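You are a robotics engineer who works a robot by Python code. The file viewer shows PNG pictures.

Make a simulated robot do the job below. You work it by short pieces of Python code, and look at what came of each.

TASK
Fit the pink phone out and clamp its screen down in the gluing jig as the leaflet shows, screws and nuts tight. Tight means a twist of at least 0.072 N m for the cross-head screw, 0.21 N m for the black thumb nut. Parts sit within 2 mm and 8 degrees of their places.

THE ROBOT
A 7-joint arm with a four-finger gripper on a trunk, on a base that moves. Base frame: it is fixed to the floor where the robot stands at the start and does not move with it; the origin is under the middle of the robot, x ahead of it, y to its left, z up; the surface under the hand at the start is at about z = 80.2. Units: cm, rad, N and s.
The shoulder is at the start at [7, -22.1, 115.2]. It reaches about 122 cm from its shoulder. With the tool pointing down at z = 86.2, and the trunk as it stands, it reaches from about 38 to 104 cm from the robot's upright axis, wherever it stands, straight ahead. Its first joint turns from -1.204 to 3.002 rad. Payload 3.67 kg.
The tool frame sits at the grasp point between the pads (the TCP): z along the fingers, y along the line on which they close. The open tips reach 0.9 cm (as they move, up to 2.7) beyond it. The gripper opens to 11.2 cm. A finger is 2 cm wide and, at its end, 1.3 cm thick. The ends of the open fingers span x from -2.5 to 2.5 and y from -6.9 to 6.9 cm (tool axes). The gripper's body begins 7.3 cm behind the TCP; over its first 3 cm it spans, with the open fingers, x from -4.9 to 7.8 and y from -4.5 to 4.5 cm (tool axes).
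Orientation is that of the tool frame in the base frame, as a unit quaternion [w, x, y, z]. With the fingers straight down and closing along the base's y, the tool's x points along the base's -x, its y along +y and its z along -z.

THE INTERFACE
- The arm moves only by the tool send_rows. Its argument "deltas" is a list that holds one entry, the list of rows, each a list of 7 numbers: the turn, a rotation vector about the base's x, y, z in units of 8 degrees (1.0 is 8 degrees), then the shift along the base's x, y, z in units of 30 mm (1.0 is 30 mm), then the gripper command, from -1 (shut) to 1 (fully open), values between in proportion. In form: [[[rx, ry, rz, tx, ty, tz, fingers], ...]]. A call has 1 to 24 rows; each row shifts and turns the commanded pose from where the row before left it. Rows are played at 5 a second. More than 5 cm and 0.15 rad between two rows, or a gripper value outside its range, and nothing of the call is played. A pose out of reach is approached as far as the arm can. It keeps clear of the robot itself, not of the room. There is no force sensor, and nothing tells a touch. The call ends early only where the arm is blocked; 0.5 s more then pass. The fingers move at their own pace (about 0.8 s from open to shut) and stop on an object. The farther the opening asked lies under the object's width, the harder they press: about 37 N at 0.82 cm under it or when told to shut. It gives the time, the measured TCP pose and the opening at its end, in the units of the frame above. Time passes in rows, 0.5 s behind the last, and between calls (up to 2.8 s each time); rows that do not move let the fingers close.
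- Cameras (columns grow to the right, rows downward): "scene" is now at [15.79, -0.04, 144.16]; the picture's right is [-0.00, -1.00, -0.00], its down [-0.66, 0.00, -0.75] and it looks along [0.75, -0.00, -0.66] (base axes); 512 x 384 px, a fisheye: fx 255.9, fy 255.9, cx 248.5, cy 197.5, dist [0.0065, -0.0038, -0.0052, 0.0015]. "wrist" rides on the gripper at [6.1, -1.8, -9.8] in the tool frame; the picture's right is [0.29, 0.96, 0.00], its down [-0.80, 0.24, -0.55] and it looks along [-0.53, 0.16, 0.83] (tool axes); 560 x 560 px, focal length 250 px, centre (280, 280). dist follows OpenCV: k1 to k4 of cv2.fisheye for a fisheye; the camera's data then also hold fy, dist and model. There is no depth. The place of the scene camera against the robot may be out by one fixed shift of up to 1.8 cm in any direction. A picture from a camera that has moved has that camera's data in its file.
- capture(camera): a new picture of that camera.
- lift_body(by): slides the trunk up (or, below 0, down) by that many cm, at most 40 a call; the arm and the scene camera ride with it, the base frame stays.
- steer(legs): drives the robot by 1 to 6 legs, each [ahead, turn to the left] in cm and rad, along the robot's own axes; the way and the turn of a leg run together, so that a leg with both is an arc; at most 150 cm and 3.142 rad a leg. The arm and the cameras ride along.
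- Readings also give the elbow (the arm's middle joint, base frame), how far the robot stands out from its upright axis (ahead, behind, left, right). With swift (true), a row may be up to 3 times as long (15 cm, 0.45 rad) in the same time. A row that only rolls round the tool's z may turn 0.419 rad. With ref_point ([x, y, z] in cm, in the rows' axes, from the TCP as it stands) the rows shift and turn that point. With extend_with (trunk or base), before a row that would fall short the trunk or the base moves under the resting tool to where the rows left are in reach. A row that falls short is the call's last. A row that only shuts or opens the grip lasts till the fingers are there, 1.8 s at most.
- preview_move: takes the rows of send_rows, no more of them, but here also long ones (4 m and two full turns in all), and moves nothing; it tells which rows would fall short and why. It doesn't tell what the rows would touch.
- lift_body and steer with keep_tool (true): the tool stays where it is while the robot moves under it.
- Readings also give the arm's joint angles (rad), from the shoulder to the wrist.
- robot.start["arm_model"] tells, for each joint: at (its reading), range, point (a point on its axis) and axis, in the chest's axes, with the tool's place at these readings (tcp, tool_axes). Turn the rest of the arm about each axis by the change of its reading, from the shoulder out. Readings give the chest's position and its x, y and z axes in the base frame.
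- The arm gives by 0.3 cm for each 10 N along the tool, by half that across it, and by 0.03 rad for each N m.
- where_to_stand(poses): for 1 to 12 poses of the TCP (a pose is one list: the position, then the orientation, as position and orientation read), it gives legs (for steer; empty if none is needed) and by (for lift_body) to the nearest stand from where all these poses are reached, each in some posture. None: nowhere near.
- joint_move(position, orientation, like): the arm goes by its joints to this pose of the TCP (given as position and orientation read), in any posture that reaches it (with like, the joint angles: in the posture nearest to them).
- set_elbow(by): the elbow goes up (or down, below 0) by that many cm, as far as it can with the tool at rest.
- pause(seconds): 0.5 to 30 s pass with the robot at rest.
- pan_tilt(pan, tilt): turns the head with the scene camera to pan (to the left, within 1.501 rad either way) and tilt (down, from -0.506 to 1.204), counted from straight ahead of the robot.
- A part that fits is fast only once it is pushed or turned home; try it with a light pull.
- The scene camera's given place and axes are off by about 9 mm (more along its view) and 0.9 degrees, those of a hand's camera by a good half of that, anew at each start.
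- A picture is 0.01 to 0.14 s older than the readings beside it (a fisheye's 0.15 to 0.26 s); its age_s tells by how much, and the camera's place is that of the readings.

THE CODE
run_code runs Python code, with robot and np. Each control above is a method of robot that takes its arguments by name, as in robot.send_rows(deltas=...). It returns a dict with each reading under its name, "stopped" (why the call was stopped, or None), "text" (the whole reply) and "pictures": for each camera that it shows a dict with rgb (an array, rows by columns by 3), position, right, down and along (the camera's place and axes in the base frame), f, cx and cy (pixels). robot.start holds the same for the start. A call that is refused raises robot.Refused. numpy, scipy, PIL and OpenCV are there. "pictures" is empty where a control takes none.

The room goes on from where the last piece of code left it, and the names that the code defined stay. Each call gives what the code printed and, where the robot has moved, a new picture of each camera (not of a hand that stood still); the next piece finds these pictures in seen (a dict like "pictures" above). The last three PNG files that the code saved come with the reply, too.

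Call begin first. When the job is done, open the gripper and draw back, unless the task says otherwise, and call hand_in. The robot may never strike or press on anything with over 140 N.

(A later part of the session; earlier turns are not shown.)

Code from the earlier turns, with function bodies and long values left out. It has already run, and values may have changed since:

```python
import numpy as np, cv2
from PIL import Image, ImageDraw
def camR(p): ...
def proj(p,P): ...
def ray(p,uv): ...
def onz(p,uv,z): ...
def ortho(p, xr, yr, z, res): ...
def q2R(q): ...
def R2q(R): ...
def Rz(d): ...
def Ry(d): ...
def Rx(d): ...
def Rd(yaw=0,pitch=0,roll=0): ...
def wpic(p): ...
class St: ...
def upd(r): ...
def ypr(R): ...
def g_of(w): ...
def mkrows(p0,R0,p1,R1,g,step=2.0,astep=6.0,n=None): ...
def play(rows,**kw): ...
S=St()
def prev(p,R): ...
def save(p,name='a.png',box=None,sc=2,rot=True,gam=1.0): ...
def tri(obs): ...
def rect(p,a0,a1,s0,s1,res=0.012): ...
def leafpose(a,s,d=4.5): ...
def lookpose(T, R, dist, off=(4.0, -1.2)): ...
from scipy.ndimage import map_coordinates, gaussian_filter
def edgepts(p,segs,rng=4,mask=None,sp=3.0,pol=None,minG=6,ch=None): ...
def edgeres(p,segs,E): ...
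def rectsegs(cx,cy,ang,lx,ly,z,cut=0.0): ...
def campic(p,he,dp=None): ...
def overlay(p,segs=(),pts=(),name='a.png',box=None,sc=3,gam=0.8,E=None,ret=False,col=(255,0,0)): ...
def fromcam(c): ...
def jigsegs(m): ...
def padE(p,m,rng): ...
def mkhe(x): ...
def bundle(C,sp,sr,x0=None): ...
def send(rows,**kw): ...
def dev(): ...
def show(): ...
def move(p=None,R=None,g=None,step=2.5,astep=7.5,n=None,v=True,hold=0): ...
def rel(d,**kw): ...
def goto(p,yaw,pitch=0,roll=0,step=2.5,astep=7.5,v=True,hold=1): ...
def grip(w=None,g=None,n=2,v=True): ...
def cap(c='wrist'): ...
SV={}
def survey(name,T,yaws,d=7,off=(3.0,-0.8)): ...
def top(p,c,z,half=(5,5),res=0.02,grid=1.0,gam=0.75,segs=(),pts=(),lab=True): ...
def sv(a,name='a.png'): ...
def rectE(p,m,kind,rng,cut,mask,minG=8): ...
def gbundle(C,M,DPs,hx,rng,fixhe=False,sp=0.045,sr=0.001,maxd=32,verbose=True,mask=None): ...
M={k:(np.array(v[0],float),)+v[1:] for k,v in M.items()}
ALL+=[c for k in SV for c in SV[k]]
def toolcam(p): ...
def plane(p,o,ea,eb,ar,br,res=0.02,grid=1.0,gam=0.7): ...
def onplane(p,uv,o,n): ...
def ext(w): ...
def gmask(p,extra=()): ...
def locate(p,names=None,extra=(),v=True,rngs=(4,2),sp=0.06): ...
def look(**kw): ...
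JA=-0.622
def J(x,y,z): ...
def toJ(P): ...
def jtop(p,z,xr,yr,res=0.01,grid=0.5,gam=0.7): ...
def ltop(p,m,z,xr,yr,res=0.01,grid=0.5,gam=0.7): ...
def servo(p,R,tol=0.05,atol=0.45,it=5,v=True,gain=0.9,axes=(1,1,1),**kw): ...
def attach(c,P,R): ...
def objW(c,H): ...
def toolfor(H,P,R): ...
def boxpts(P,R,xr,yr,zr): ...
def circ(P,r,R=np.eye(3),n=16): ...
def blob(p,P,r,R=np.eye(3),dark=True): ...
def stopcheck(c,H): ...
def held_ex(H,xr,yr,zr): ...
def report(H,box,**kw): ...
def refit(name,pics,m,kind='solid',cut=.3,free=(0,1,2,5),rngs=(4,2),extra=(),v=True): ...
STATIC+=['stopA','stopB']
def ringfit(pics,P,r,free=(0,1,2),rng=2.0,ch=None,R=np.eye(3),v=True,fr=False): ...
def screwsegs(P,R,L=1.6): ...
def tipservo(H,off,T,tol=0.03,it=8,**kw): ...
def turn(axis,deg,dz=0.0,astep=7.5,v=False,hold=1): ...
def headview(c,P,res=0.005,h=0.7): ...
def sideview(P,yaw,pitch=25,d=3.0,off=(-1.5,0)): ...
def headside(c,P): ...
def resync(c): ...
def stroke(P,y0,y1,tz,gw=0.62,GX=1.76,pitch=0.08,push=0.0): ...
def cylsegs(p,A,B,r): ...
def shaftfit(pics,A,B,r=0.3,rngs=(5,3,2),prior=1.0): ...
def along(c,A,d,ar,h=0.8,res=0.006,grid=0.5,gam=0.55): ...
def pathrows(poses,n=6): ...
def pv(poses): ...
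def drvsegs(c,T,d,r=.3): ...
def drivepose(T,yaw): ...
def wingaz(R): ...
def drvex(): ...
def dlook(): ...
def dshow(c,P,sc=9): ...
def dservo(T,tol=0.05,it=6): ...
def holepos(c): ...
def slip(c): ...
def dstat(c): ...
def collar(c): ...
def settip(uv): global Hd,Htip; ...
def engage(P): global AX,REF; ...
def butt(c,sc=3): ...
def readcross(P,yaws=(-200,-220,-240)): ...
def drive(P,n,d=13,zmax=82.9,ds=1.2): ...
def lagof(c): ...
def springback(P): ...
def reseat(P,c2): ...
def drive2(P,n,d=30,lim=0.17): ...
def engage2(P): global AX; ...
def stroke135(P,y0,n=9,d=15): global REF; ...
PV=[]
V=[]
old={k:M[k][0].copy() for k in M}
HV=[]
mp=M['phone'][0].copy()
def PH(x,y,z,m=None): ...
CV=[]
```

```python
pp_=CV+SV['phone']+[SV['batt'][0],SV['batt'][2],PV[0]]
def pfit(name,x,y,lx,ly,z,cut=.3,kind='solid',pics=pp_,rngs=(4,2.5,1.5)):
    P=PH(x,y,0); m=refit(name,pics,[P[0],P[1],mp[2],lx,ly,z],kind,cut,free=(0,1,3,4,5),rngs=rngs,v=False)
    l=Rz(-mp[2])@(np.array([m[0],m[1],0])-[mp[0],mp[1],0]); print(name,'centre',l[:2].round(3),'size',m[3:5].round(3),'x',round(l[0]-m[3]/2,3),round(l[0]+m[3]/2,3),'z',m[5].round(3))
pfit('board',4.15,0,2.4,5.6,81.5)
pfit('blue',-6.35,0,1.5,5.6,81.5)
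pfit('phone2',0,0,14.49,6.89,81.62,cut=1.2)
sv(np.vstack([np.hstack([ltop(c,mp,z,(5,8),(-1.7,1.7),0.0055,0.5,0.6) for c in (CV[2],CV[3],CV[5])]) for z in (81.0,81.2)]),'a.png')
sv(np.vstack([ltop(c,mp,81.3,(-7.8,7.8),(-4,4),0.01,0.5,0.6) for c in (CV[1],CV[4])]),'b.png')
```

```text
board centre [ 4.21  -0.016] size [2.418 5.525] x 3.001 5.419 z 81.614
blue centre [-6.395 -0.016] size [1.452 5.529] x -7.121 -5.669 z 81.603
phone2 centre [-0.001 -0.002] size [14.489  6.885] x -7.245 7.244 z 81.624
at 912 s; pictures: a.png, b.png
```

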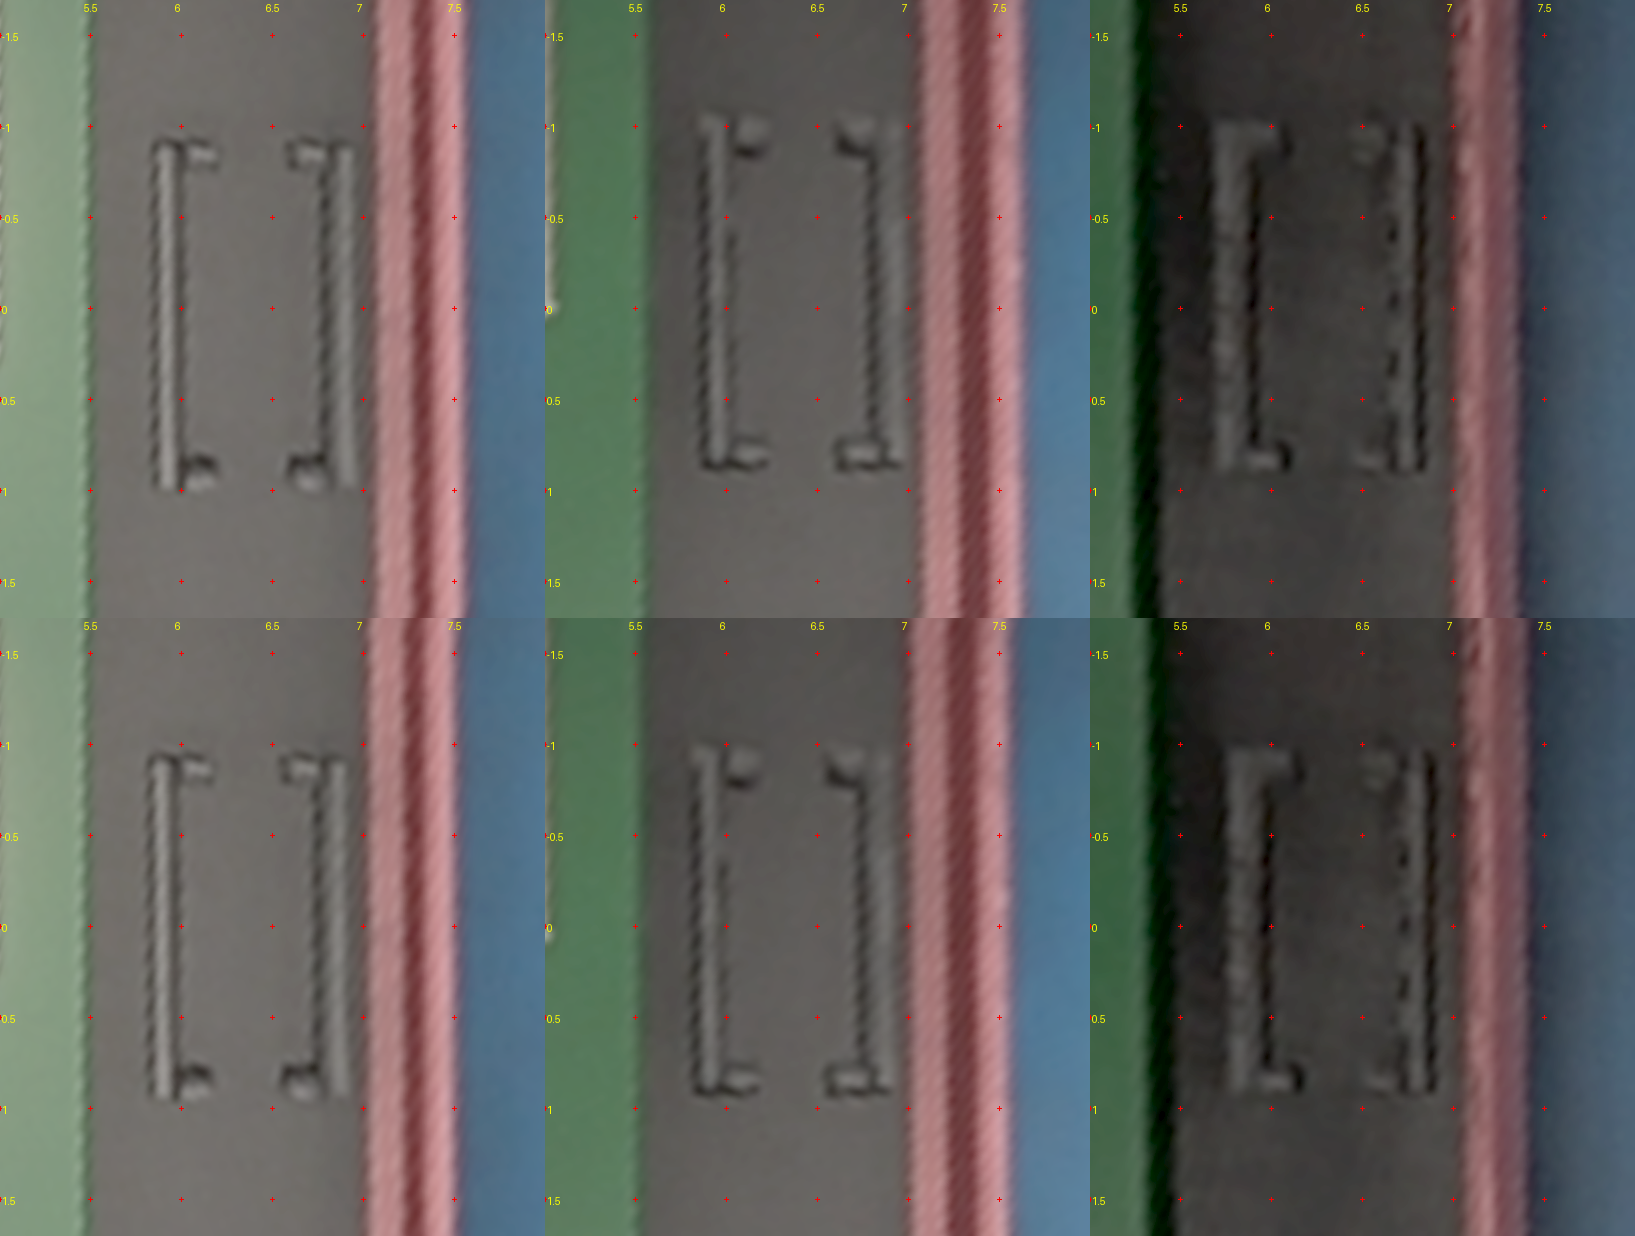

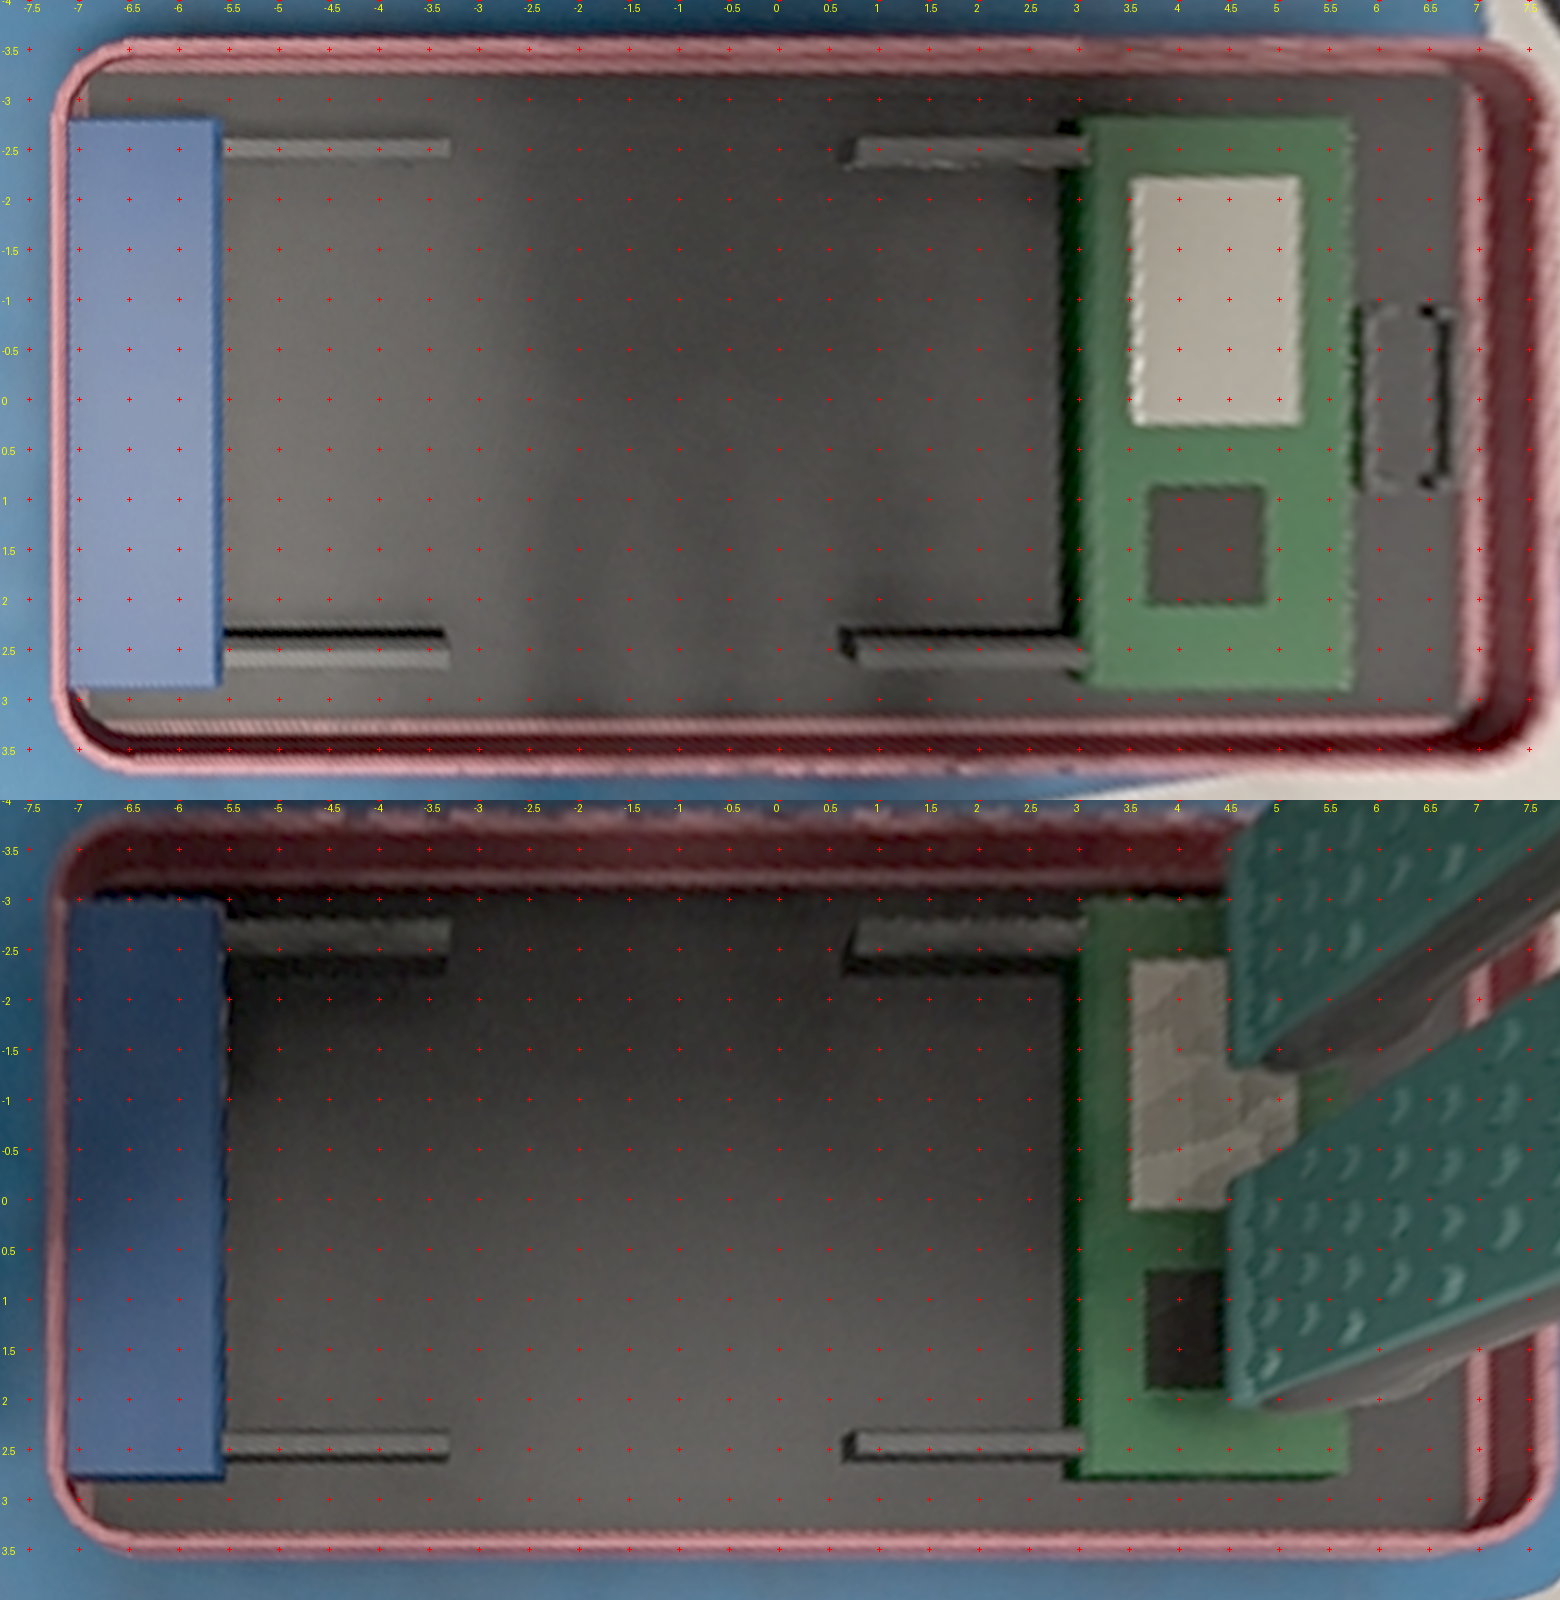

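```python
def silh(m,pics,colorf,z0,span=0.5,rng=(-0.9,0.9),maxd=26):
    """outer silhouette of each side as seen in the plane z0, against the view slope"""
    out=[]; R=Rz(m[2]); C=np.array([m[0],m[1],z0])
    for c in pics:
        mk=gmask(c); cam=R.T@(c['position']-C)
        for ax in (0,1):
            for s in (1,-1):
                h=m[3+ax]/2; o=np.arange(h+rng[0],h+rng[1],0.01); L=m[4-ax]/2*span; tt=np.linspace(-L,L,25)
                P=np.zeros((25,len(o),3)); P[...,ax]=s*o[None]; P[...,1-ax]=tt[:,None]; W=C+P@R.T
                if np.linalg.norm(W[12,len(o)//2]-c['position'])>maxd or ((W-c['position'])@c['along']).min()<2: continue
                uv=proj(c,W); ok=((uv>3)&(uv<556)).all((1,2))
                ok[ok]=~mk[uv[ok][...,1].astype(int),uv[ok][...,0].astype(int)].any(1)
                if ok.sum()<10: continue
                pr=np.stack([map_coordinates(c['rgb'][...,k].astype(float),[uv[ok][...,1]-.5,uv[ok][...,0]-.5],order=1) for k in range(3)],-1).mean(0)
                f=colorf(pr); bg=np.median(f[-15:]); 
                if bg>-8: continue
                idx=np.where(f>bg*0.45)[0]
                if len(idx) and idx[-1]<len(o)-16: out.append((ax,s,(h-s*cam[ax])/cam[2],o[idx[-1]]))
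    return np.array(out)
def plotsil(D,name):
    im=Image.new('RGB',(1000,500),'white'); d=ImageDraw.Draw(im)
    for ax in (0,1):
        E=D[D[:,0]==ax]; 
        if not len(E): continue
        y0=np.median(E[:,3]); T=lambda t,y:(250+500*ax+t*150,250-(y-y0)*350)
        for t in np.arange(-1.5,1.6,.5): d.line([T(t,y0-.7),T(t,y0+.7)],fill=(220,220,220)); d.text(T(t,y0-.65),'%g'%t,fill=0)
        for y in np.arange(round(y0-.6,1),y0+.7,.1): d.line([T(-1.5,y),T(1.5,y)],fill=(220,220,220)); d.text(T(-1.6,y),'%.1f'%y,fill=0)
        for e in E:
            x,y=T(e[2],e[3]); d.ellipse([x-3,y-3,x+3,y+3],fill='red' if e[1]>0 else 'blue')
    d.text((20,5),name,fill=0); return np.array(im)
AP=ALL+PV+CV+V
notblue=lambda p:(p[:,0]-p[:,2])/(p.sum(1)+10)*100
Dp=silh(mp,AP,notblue,81.3); Ds=silh(M['screen'][0],AP,notblue,81.2)
mb=M['blab'][0].copy(); mb2=np.array([*(mb[:2]+Rz(mb[2])[:2,0]*0.2),mb[2],8.4,4.5,81.4])
Db=silh(mb2,AP,notblue,81.3); Dg=silh(M['green'][0],AP,lambda p:(p[:,1]-p[:,2]-0.1*p[:,1])/(p.sum(1)+10)*100,81.3)
sv(np.vstack([np.hstack([plotsil(Dp,'phone z0 81.3'),plotsil(Ds,'screen 81.2')]),np.hstack([plotsil(Db,'batt 81.3'),plotsil(Dg,'green 81.3')])]))
```

```text
at 912 s; pictures: a.png
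```

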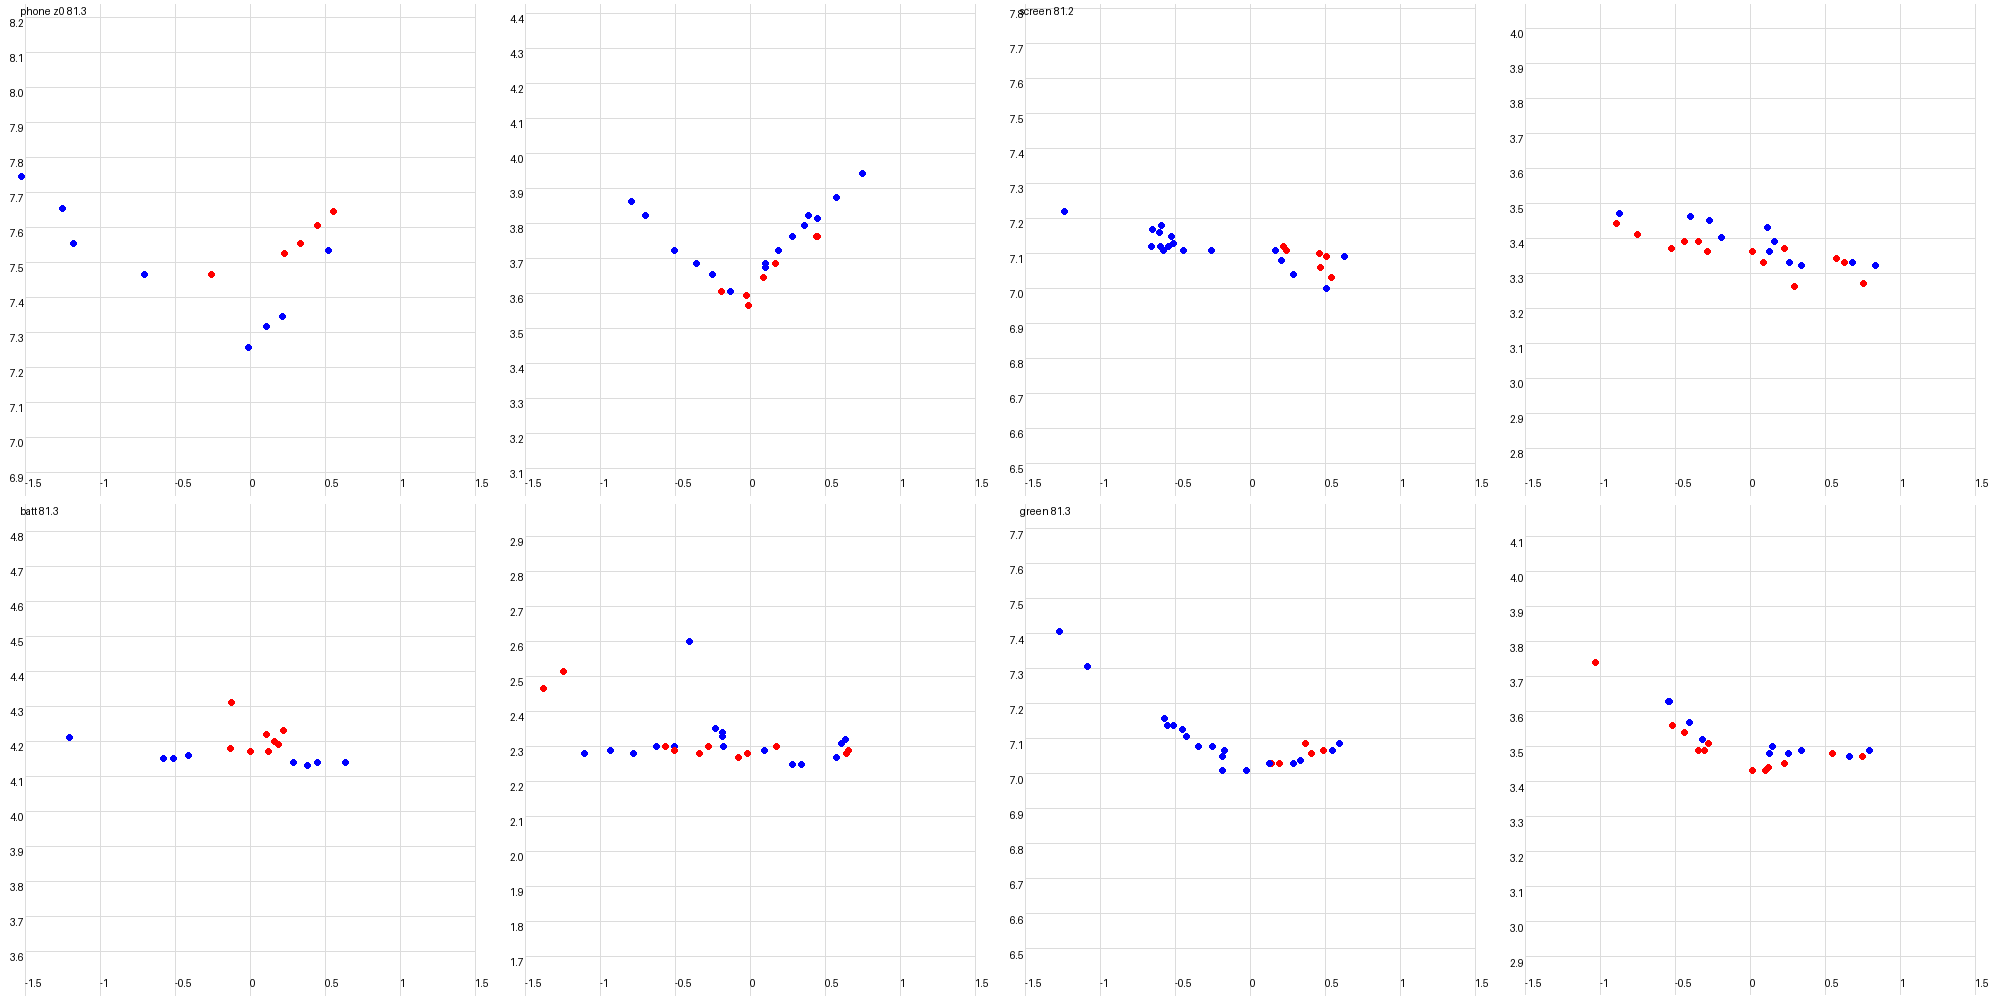

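```python
def rectE(p,m,kind,rng,cut,mask,minG=8):
    s=rectsegs(*m,cut); keep=[]; ch=None
    if isinstance(kind,tuple): kind,ch=kind
    for i,(a,b) in enumerate(s):
        o=(a+b)/2-np.array([m[0],m[1],m[5]])
        if kind=='flat' or (p['position']-a)@o/np.linalg.norm(o)<-0.1: keep.append(i)
    if not keep: return np.zeros((0,3))
    E=edgepts(p,s[keep],rng,mask,minG=minG,ch=ch)
    if len(E): E[:,0]=np.array(keep)[E[:,0].astype(int)]
    return E
PK=('solid',[-1.0,0.3,0.3])
P=PH(0.07,0,0)
m=refit('phone',pp_,[P[0],P[1],mp[2],14.55,7.03,81.8],PK,1.2,free=range(6),rngs=(2.5,1.5,1.5)); print(m.round(3)); mp=m.copy()
pfit('board',4.14,0,2.4,5.6,81.55,kind=('solid',[0.3,-1,0.5]),rngs=(2,1.5)); pfit('blue',-6.4,0,1.5,5.6,81.55,kind=('solid',[0.5,0.3,-1]),rngs=(2,1.5))
print('shield',(Rz(-mp[2])@(np.r_[M['shield'][0][:2],0]-[mp[0],mp[1],0])).round(3),M['shield'][0])
sv(np.hstack([ltop(c,mp,81.8,(-8,-5.5),(1.5,4),0.005,0.25,0.6) for c in (CV[0],CV[1],CV[4])]),'a.png')
sv(np.hstack([ltop(c,mp,81.8,(5.5,8),(1.5,4),0.005,0.25,0.6) for c in (CV[2],CV[3],CV[5])]),'b.png')
```

```text
phone jig xy z [18.47  21.411 81.725] ang 8.62 size [14.598  7.122] sd [0.002 0.001 0.016 0.004 0.004 0.005] n 1311 med 0.21
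[ 50.437 -65.455   7.995  14.598   7.122  81.725]
board centre [ 4.117 -0.005] size [2.508 5.566] x 2.863 5.371 z 81.588
blue centre [-6.406e+00  4.000e-03] size [1.502 5.602] x -7.157 -5.655 z 81.542
shield [ 4.089 -1.     0.   ] [ 54.62558446 -65.87740756   7.99391933   1.58327399   2.38380131
  81.54561467]
at 912 s; pictures: a.png, b.png
```

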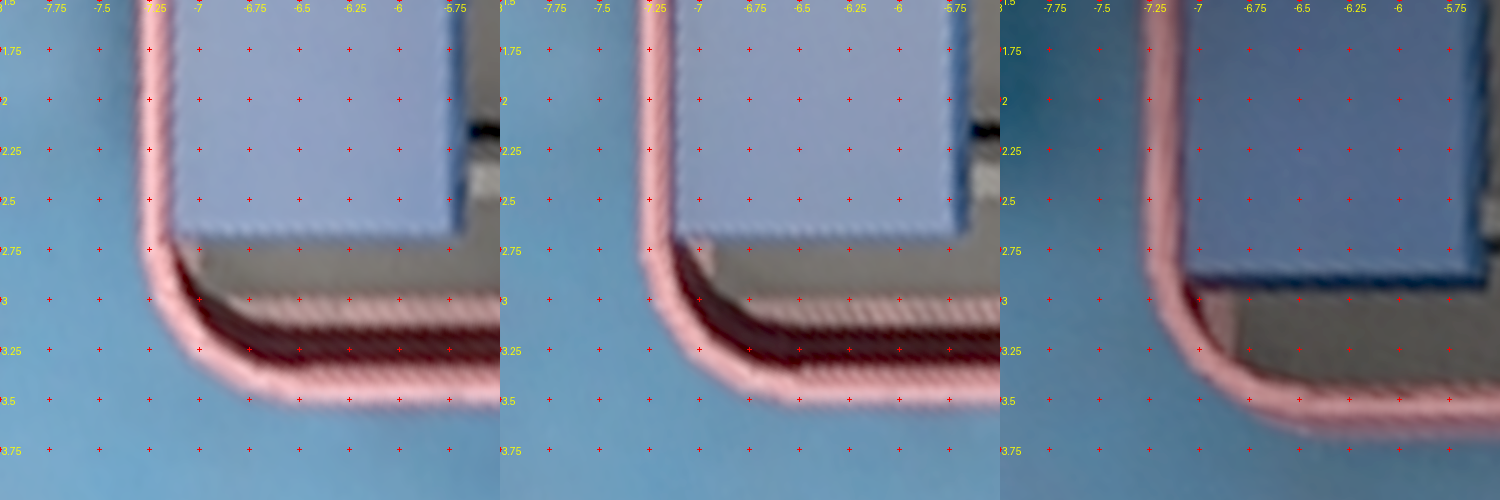

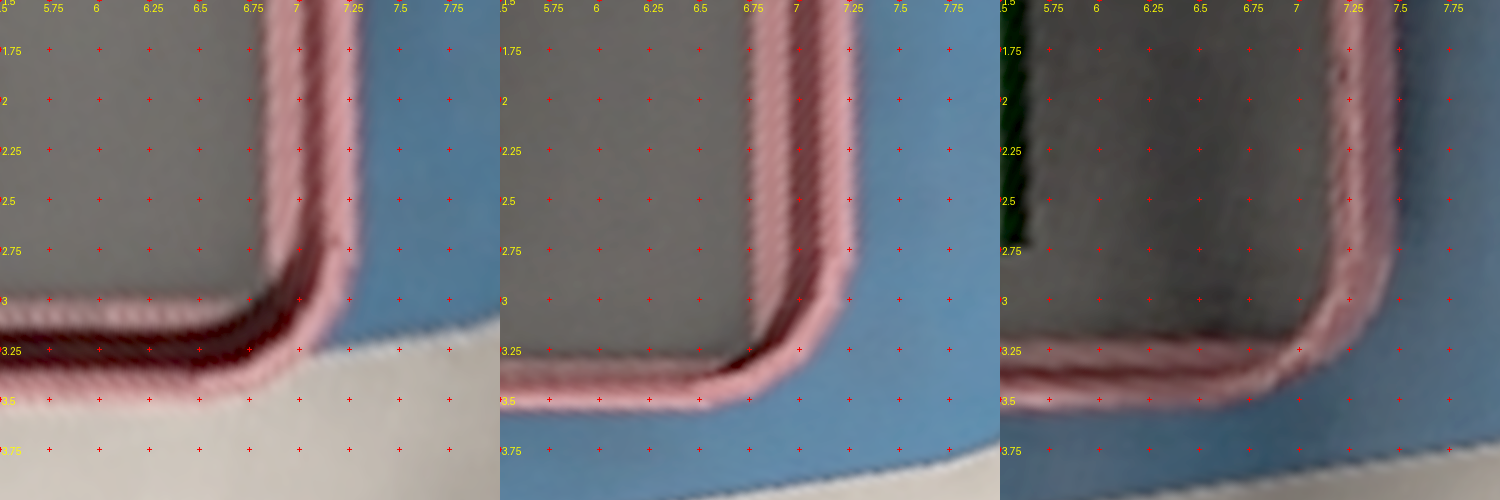

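```python
for k in ('phone2','board','blue'): M[k]=(M[k][0],)+M[k][1:]
yaw=mp[2]-180; tp=PH(3.3,0,83.22)
goto([tp[0],tp[1],87.5],yaw,hold=0,v=False); grip(8.0,v=False)
goto([tp[0]+.15,tp[1]+.08,84.9],yaw,step=1.2,hold=1,v=False)
c=servo([tp[0],tp[1],84.7],Rd(yaw),tol=0.1)
move(S.cp+tp-c['tp'],step=0.6,hold=1,v=False)
c=servo(tp,Rd(yaw),tol=0.08)
grip(7.2,n=2,v=False); grip(6.65,n=3)
for k in ('phone','shield'): STATIC.remove(k)
c=look(); H=attach(c,[mp[0],mp[1],mp[5]],Rz(mp[2])); print(H[0]); cph=c
def rs3(P,R,lx,ly,cx=0,cy=0,z=0,cut=0): return (rectsegs(cx,cy,0,lx,ly,z,cut)@R.T)+P
def phonesegs(P,R): return np.concatenate([rs3(P,R,14.6,7.12),rs3(P,R,1.583,2.384,4.089,-1,-0.18),rs3(P,R,1.5,5.6,-6.406,0,-.18)])
overlay(c,phonesegs(*objW(c,H)),box=(130,90,450,380),sc=3.5)
```

```text
servo 0 err [ 0.008 -0.012 -0.142] [-0.01  0.03  0.37] true-cmd [-0.16 -0.07 -0.06]
 servo 1 err [-0.022  0.011 -0.005] [-0.   -0.04  0.37] true-cmd [-0.13 -0.08 -0.07]
 servo 0 err [-0.031  0.059 -0.061] [ 0.01 -0.05  0.38] true-cmd [-0.1  -0.14 -0.01]
t 917.6 cmd [ 53.84 -64.92  83.29] [-172.   -0.    0.] dev [-0.14 -0.07 -0.03] [ 0.   0.  -0.4] w 7.13 q [2.14 0.05 0.48 1.63 2.45 0.7  0.67]
loc 435 tp [ 53.679 -65.008  83.292] -cmd [-0.161 -0.091  0.004] [ 0.02  0.06 -0.36] -read [-0.   -0.04 -0.02] n 29 med 0.13 sd [0.013 0.007 0.021]
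[-3.27120165  0.01361176  1.56956402]
at 918 s; pictures: scene, wrist, a.png
```

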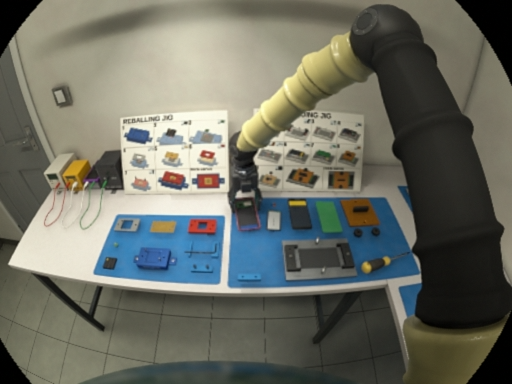

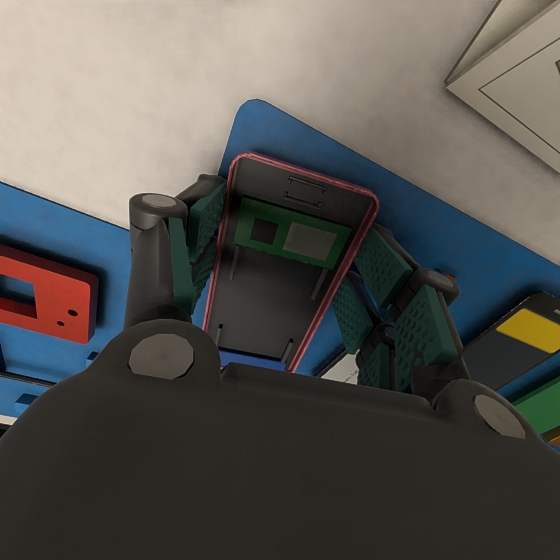

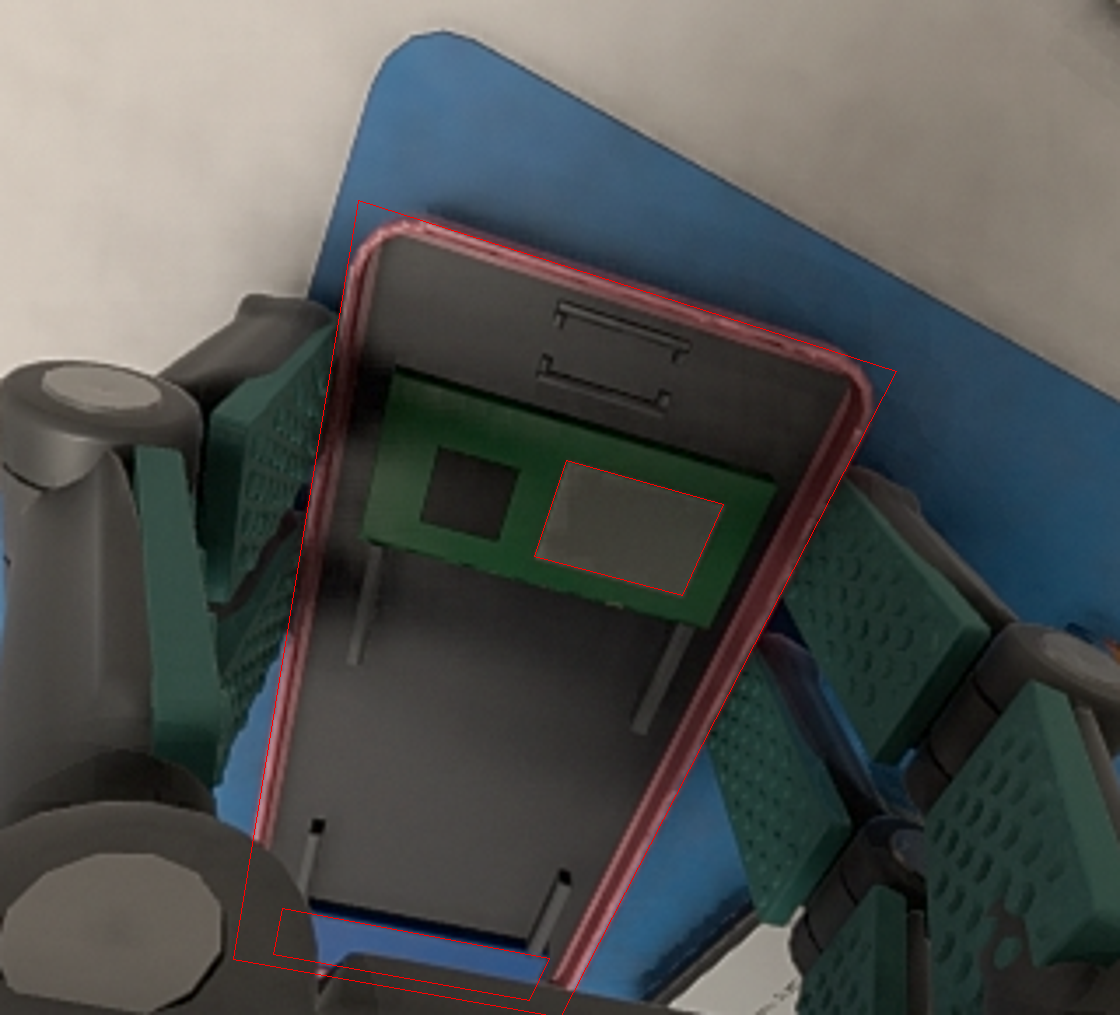

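```python
rel([0,0,1.5],step=0.5,v=False); c1=look(); rel([0,0,5.5],step=1.5,v=False)
PHB=((-7.5,7.5),(-3.7,3.7),(-0.9,.1))
RPJ=Rz(JA-90); PJ=J(0,0.012,82.35)
tp,tR=toolfor(H,PJ+[0,0,1.5],RPJ); e=ypr(tR); print(tp,e)
goto([42,-80,90.3],-220,hold=0,v=False); goto([tp[0],tp[1],90.3],e[0]-360,hold=1)
c=report(H,PHB)
sv(np.hstack([overlay(k,phonesegs(*objW(k,H)),box=(150,110,420,380),sc=3,ret=True) for k in (c1,c)]))
```

```text
loc 436 tp [ 53.688 -65.041  84.781] -cmd [-0.152 -0.124 -0.007] [ 0.02  0.09 -0.35] -read [-0.09 -0.02 -0.03] n 41 med 0.2 sd [0.012 0.007 0.017]
[ 31.69265757 -89.92539139  85.41653951] [ 8.90145967e+01  5.30810601e-02 -2.92210988e-02]
t 923.8 cmd [ 31.69 -89.93  90.3 ] [89. -0.  0.] dev [-0.19  0.01  0.08] [-0.03  0.11  0.06] w 7.13 q [2.58 0.24 0.04 2.29 2.47 0.37 2.14]
obj [-7.9000e-02  8.3000e-02  8.8751e+01] ang [-8.981e+01 -1.000e-01 -7.000e-02] true-cmd [-0.06  0.07  0.02] w 7.13
at 924 s; pictures: scene, wrist, a.png
```

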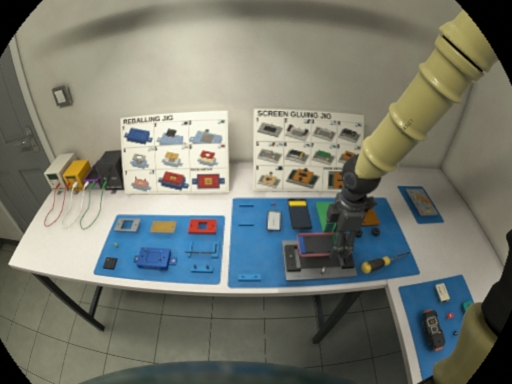

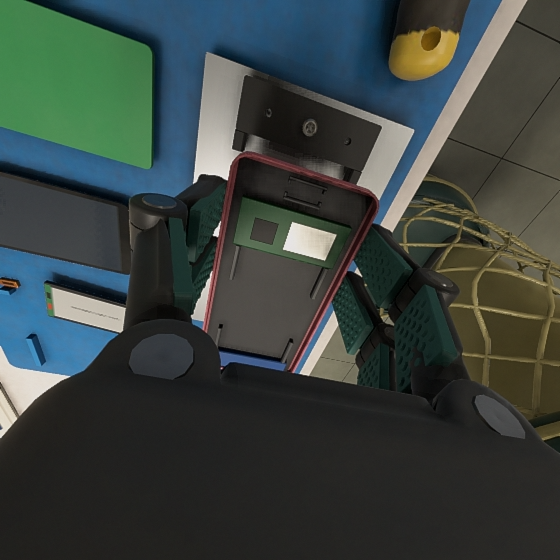

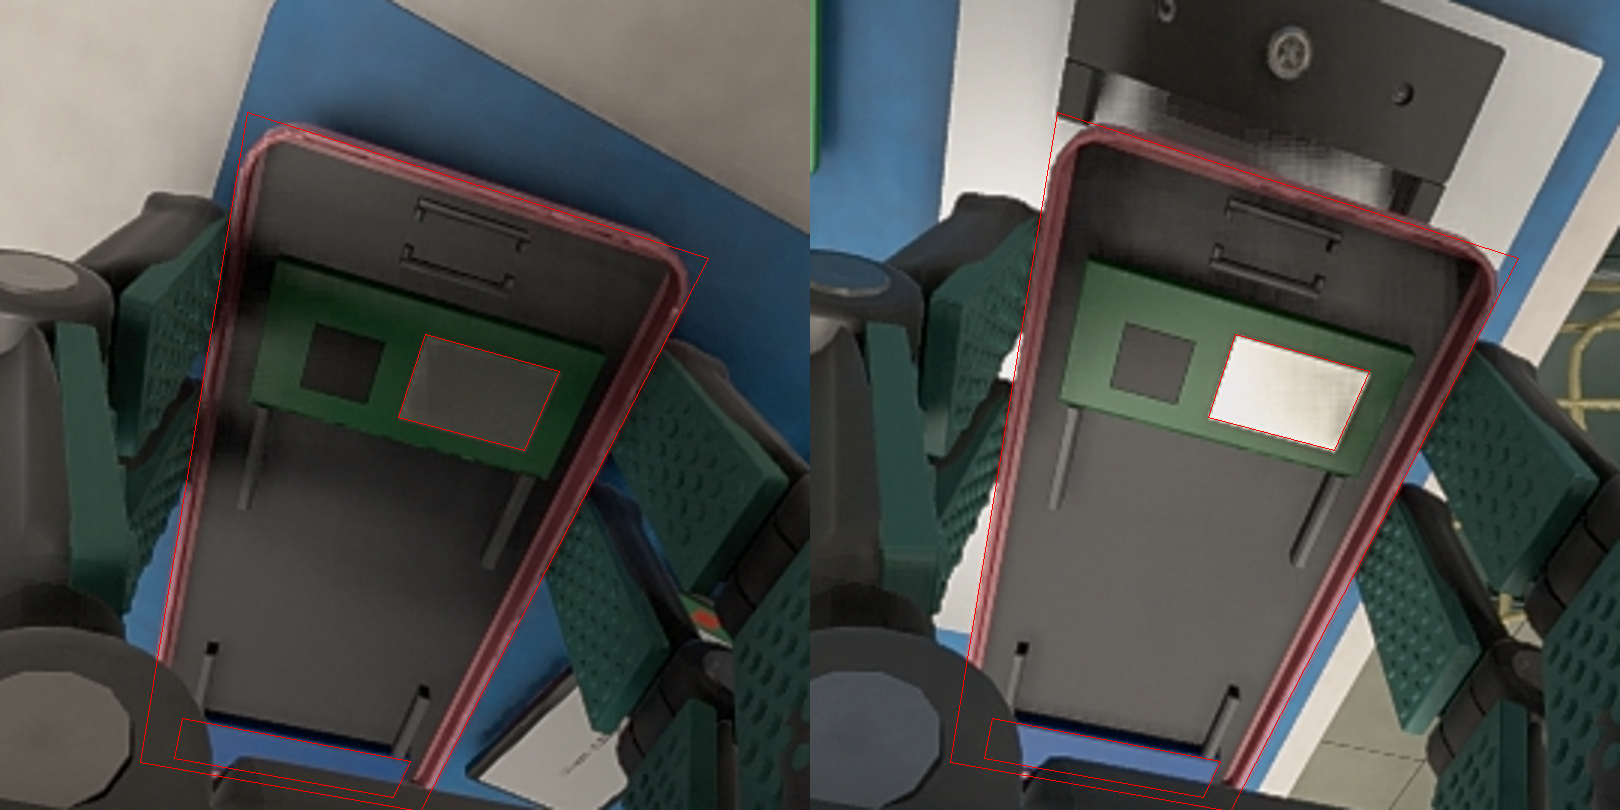

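```python
upd(robot.set_elbow(by=-10)); show()
c=report(H,PHB); off=c['tp']-S.cp
tp,tR=toolfor(H,PJ+[0,0,1.2],RPJ)
move(tp-off+[0,0,2.6],step=1.5,hold=1,v=False); c=report(H,PHB); off=c['tp']-S.cp
move(tp-off,step=0.7,hold=1,v=False)
c=servo(tp,tR,tol=0.04,atol=0.35,extra=held_ex(H,*PHB),it=8); c=report(H,PHB)
overlay(c,np.concatenate([phonesegs(*objW(c,H)),rectsegs(*M['stopB'][0])]),box=(170,80,440,300),sc=4.5,gam=.6)
```

```text
t 925.7 cmd [ 31.69 -89.93  90.3 ] [89. -0.  0.] dev [-0.25  0.02  0.1 ] [-0.03  0.11 -0.3 ] w 7.13 q [2.51 0.64 0.3  2.29 1.89 0.74 2.62]
obj [-0.097  0.099 88.757] ang [-9.027e+01 -1.400e-01 -9.000e-02] true-cmd [-0.11  0.09  0.03] w 7.13
obj [ 2.7000e-02 -7.2000e-02  8.6206e+01] ang [-90.29  -0.12  -0.13] true-cmd [-0.1   0.01  0.09] w 7.13
 servo 0 err [0.015 0.08  0.111] [ 0.19 -0.15  0.35] true-cmd [-0.11 -0.07 -0.02]
 servo 1 err [0.01 0.08 0.02] [ 0.1  -0.13  0.29] true-cmd [-0.12 -0.14 -0.03]
 servo 2 err [-0.04  -0.088 -0.012] [ 0.16 -0.15  0.33] true-cmd [-0.08 -0.04 -0.01]
 servo 3 err [0.037 0.007 0.003] [ 0.15 -0.12  0.31] true-cmd [-0.12 -0.06 -0.02]
obj [-2.3000e-02  0.0000e+00  8.3538e+01] ang [-90.31  -0.15  -0.12] true-cmd [-0.12 -0.06 -0.02] w 7.13
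at 930 s; pictures: scene, wrist, a.png
```

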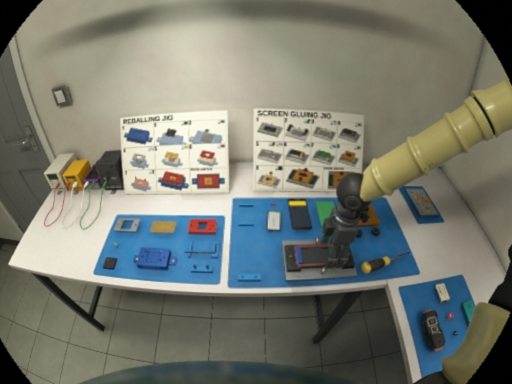

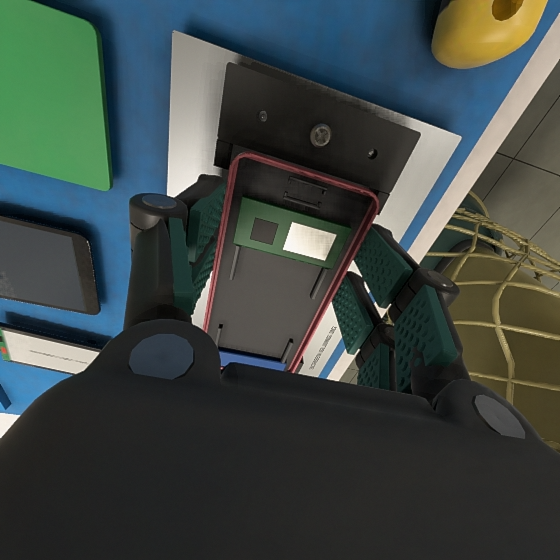

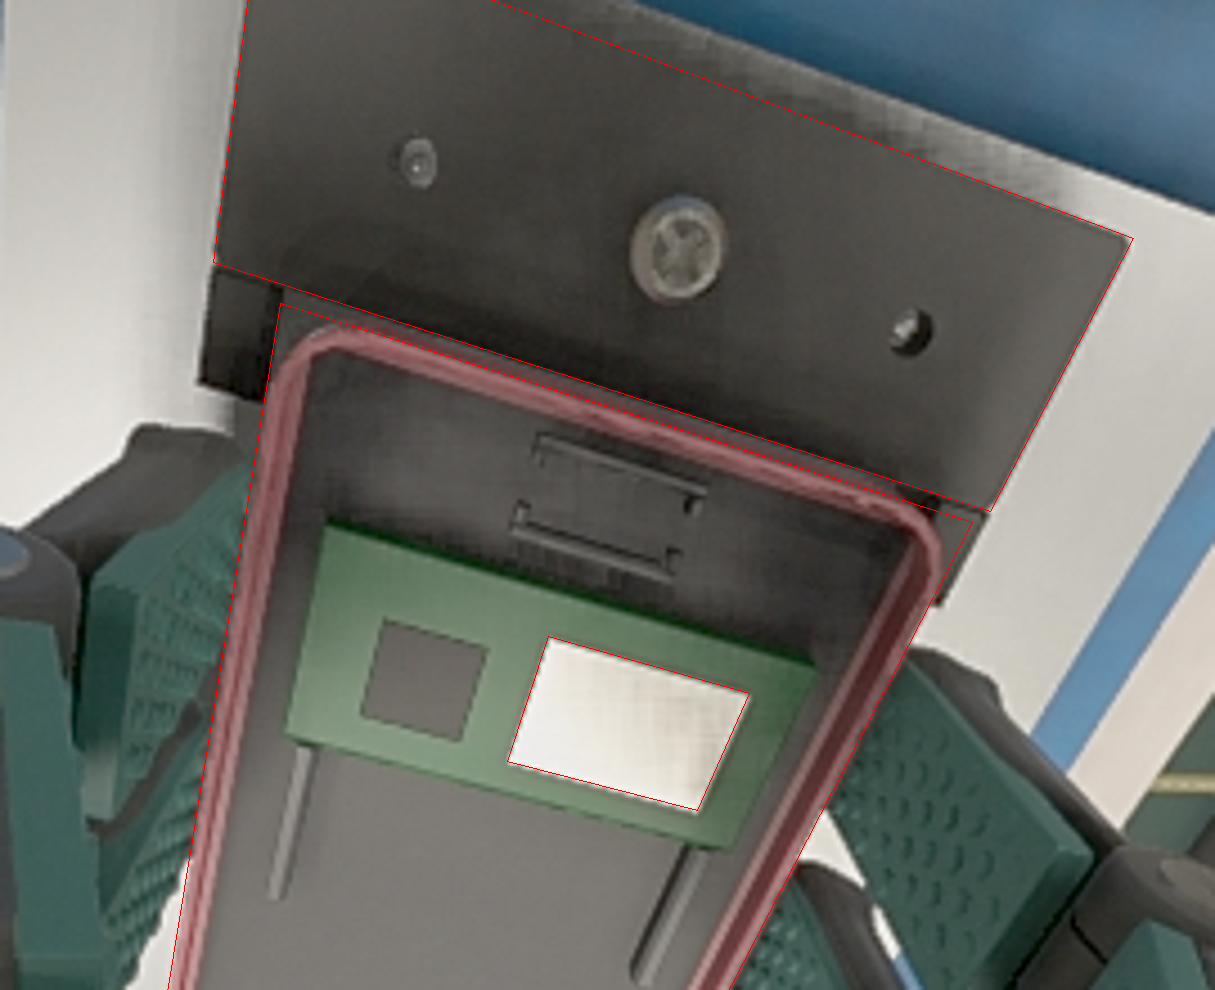

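```python
move(S.cp+[0.02,0,0],Rz(0.3)@S.cR,n=1,hold=1,v=False); c=report(H,PHB); z0=(c['tp']-S.cp)[2]
ims=[]
for dz in [0.22,0.18,0.2]:
    rel([0,0,-dz],v=False,n=3,hold=1); c=report(H,PHB); ims.append(overlay(c,phonesegs(*objW(c,H)),box=(190,130,400,380),sc=2.6,gam=.6,ret=True))
    if (c['tp']-S.cp)[2]-z0>0.12: break
sv(np.hstack(ims))
```

```text
obj [-6.100e-02  1.600e-02  8.355e+01] ang [-89.8   -0.18  -0.09] true-cmd [-0.15 -0.04 -0.  ] w 7.13
obj [-1.5000e-02  1.8000e-02  8.3345e+01] ang [-89.82  -0.19  -0.11] true-cmd [-0.1  -0.04  0.01] w 7.13
obj [-2.1000e-02 -4.5000e-02  8.3224e+01] ang [-8.984e+01 -4.000e-01 -5.000e-02] true-cmd [-0.11 -0.1   0.08] w 7.13
obj [-2.1000e-02 -5.2000e-02  8.3207e+01] ang [-89.8   -0.53  -0.12] true-cmd [-0.11 -0.1   0.27] w 7.13
at 934 s; pictures: scene, wrist, a.png
```

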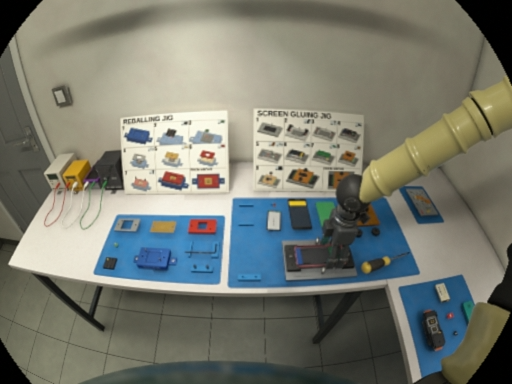

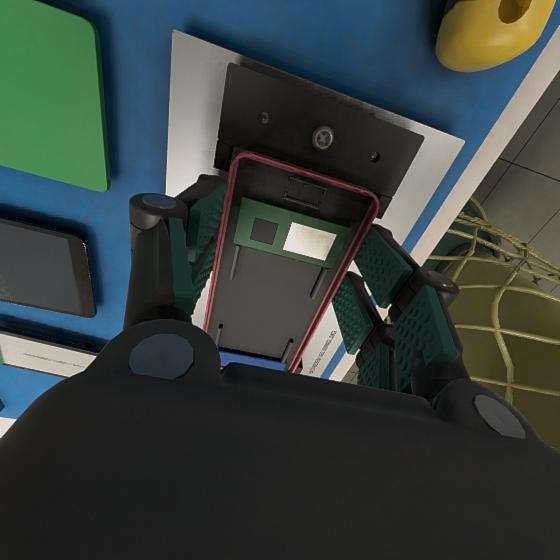

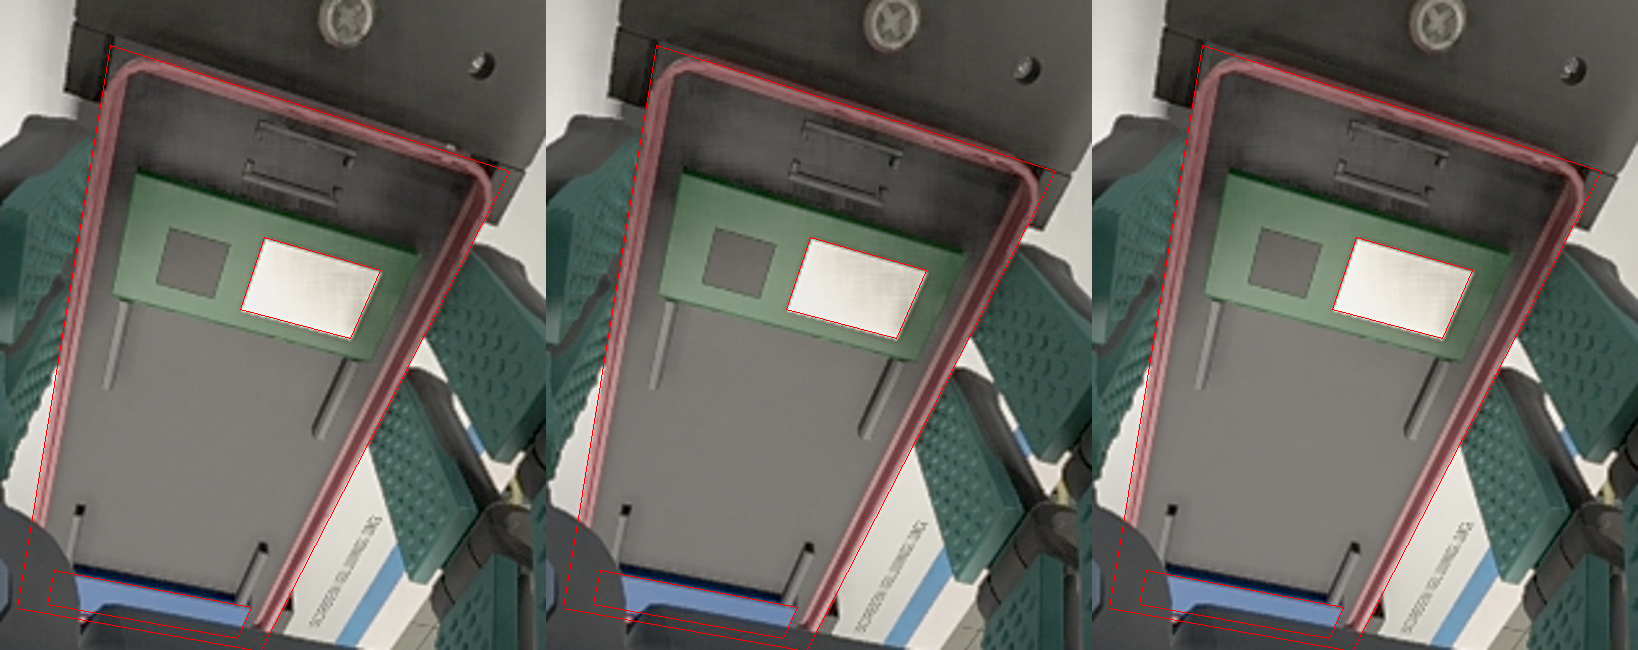

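```python
rel([0,0.07,0.2],v=False,n=2,hold=1); c=report(H,PHB)
for dz in [0.15,0.2,0.25,0.25,0.2]:
    rel([0,0,-dz],v=False,n=3,hold=1); c=report(H,PHB)
    if (c['tp']-S.cp)[2]-z0>0.12: break
overlay(c,phonesegs(*objW(c,H)),box=(190,130,400,380),sc=3.6,gam=.6)
```

```text
obj [-1.6000e-02  2.6000e-02  8.3129e+01] ang [-89.77  -0.27  -0.25] true-cmd [-0.1  -0.1  -0.02] w 7.13
obj [-9.0000e-03  1.2000e-02  8.3008e+01] ang [-89.7   -0.17  -0.13] true-cmd [-0.09 -0.12  0.  ] w 7.13
obj [-1.0000e-03  4.4000e-02  8.2775e+01] ang [-89.74  -0.11  -0.17] true-cmd [-0.08 -0.09 -0.03] w 7.13
obj [-5.0000e-03  4.7000e-02  8.2581e+01] ang [-89.76  -0.09  -0.09] true-cmd [-0.09 -0.09  0.02] w 7.13
obj [7.000e-03 4.000e-02 8.232e+01] ang [-8.974e+01 -1.000e-02 -1.400e-01] true-cmd [-0.08 -0.1   0.01] w 7.13
obj [-0.000e+00  5.000e-02  8.231e+01] ang [-8.979e+01 -1.000e-02 -9.000e-02] true-cmd [-0.09 -0.09  0.2 ] w 7.13
at 939 s; pictures: scene, wrist, a.png
```

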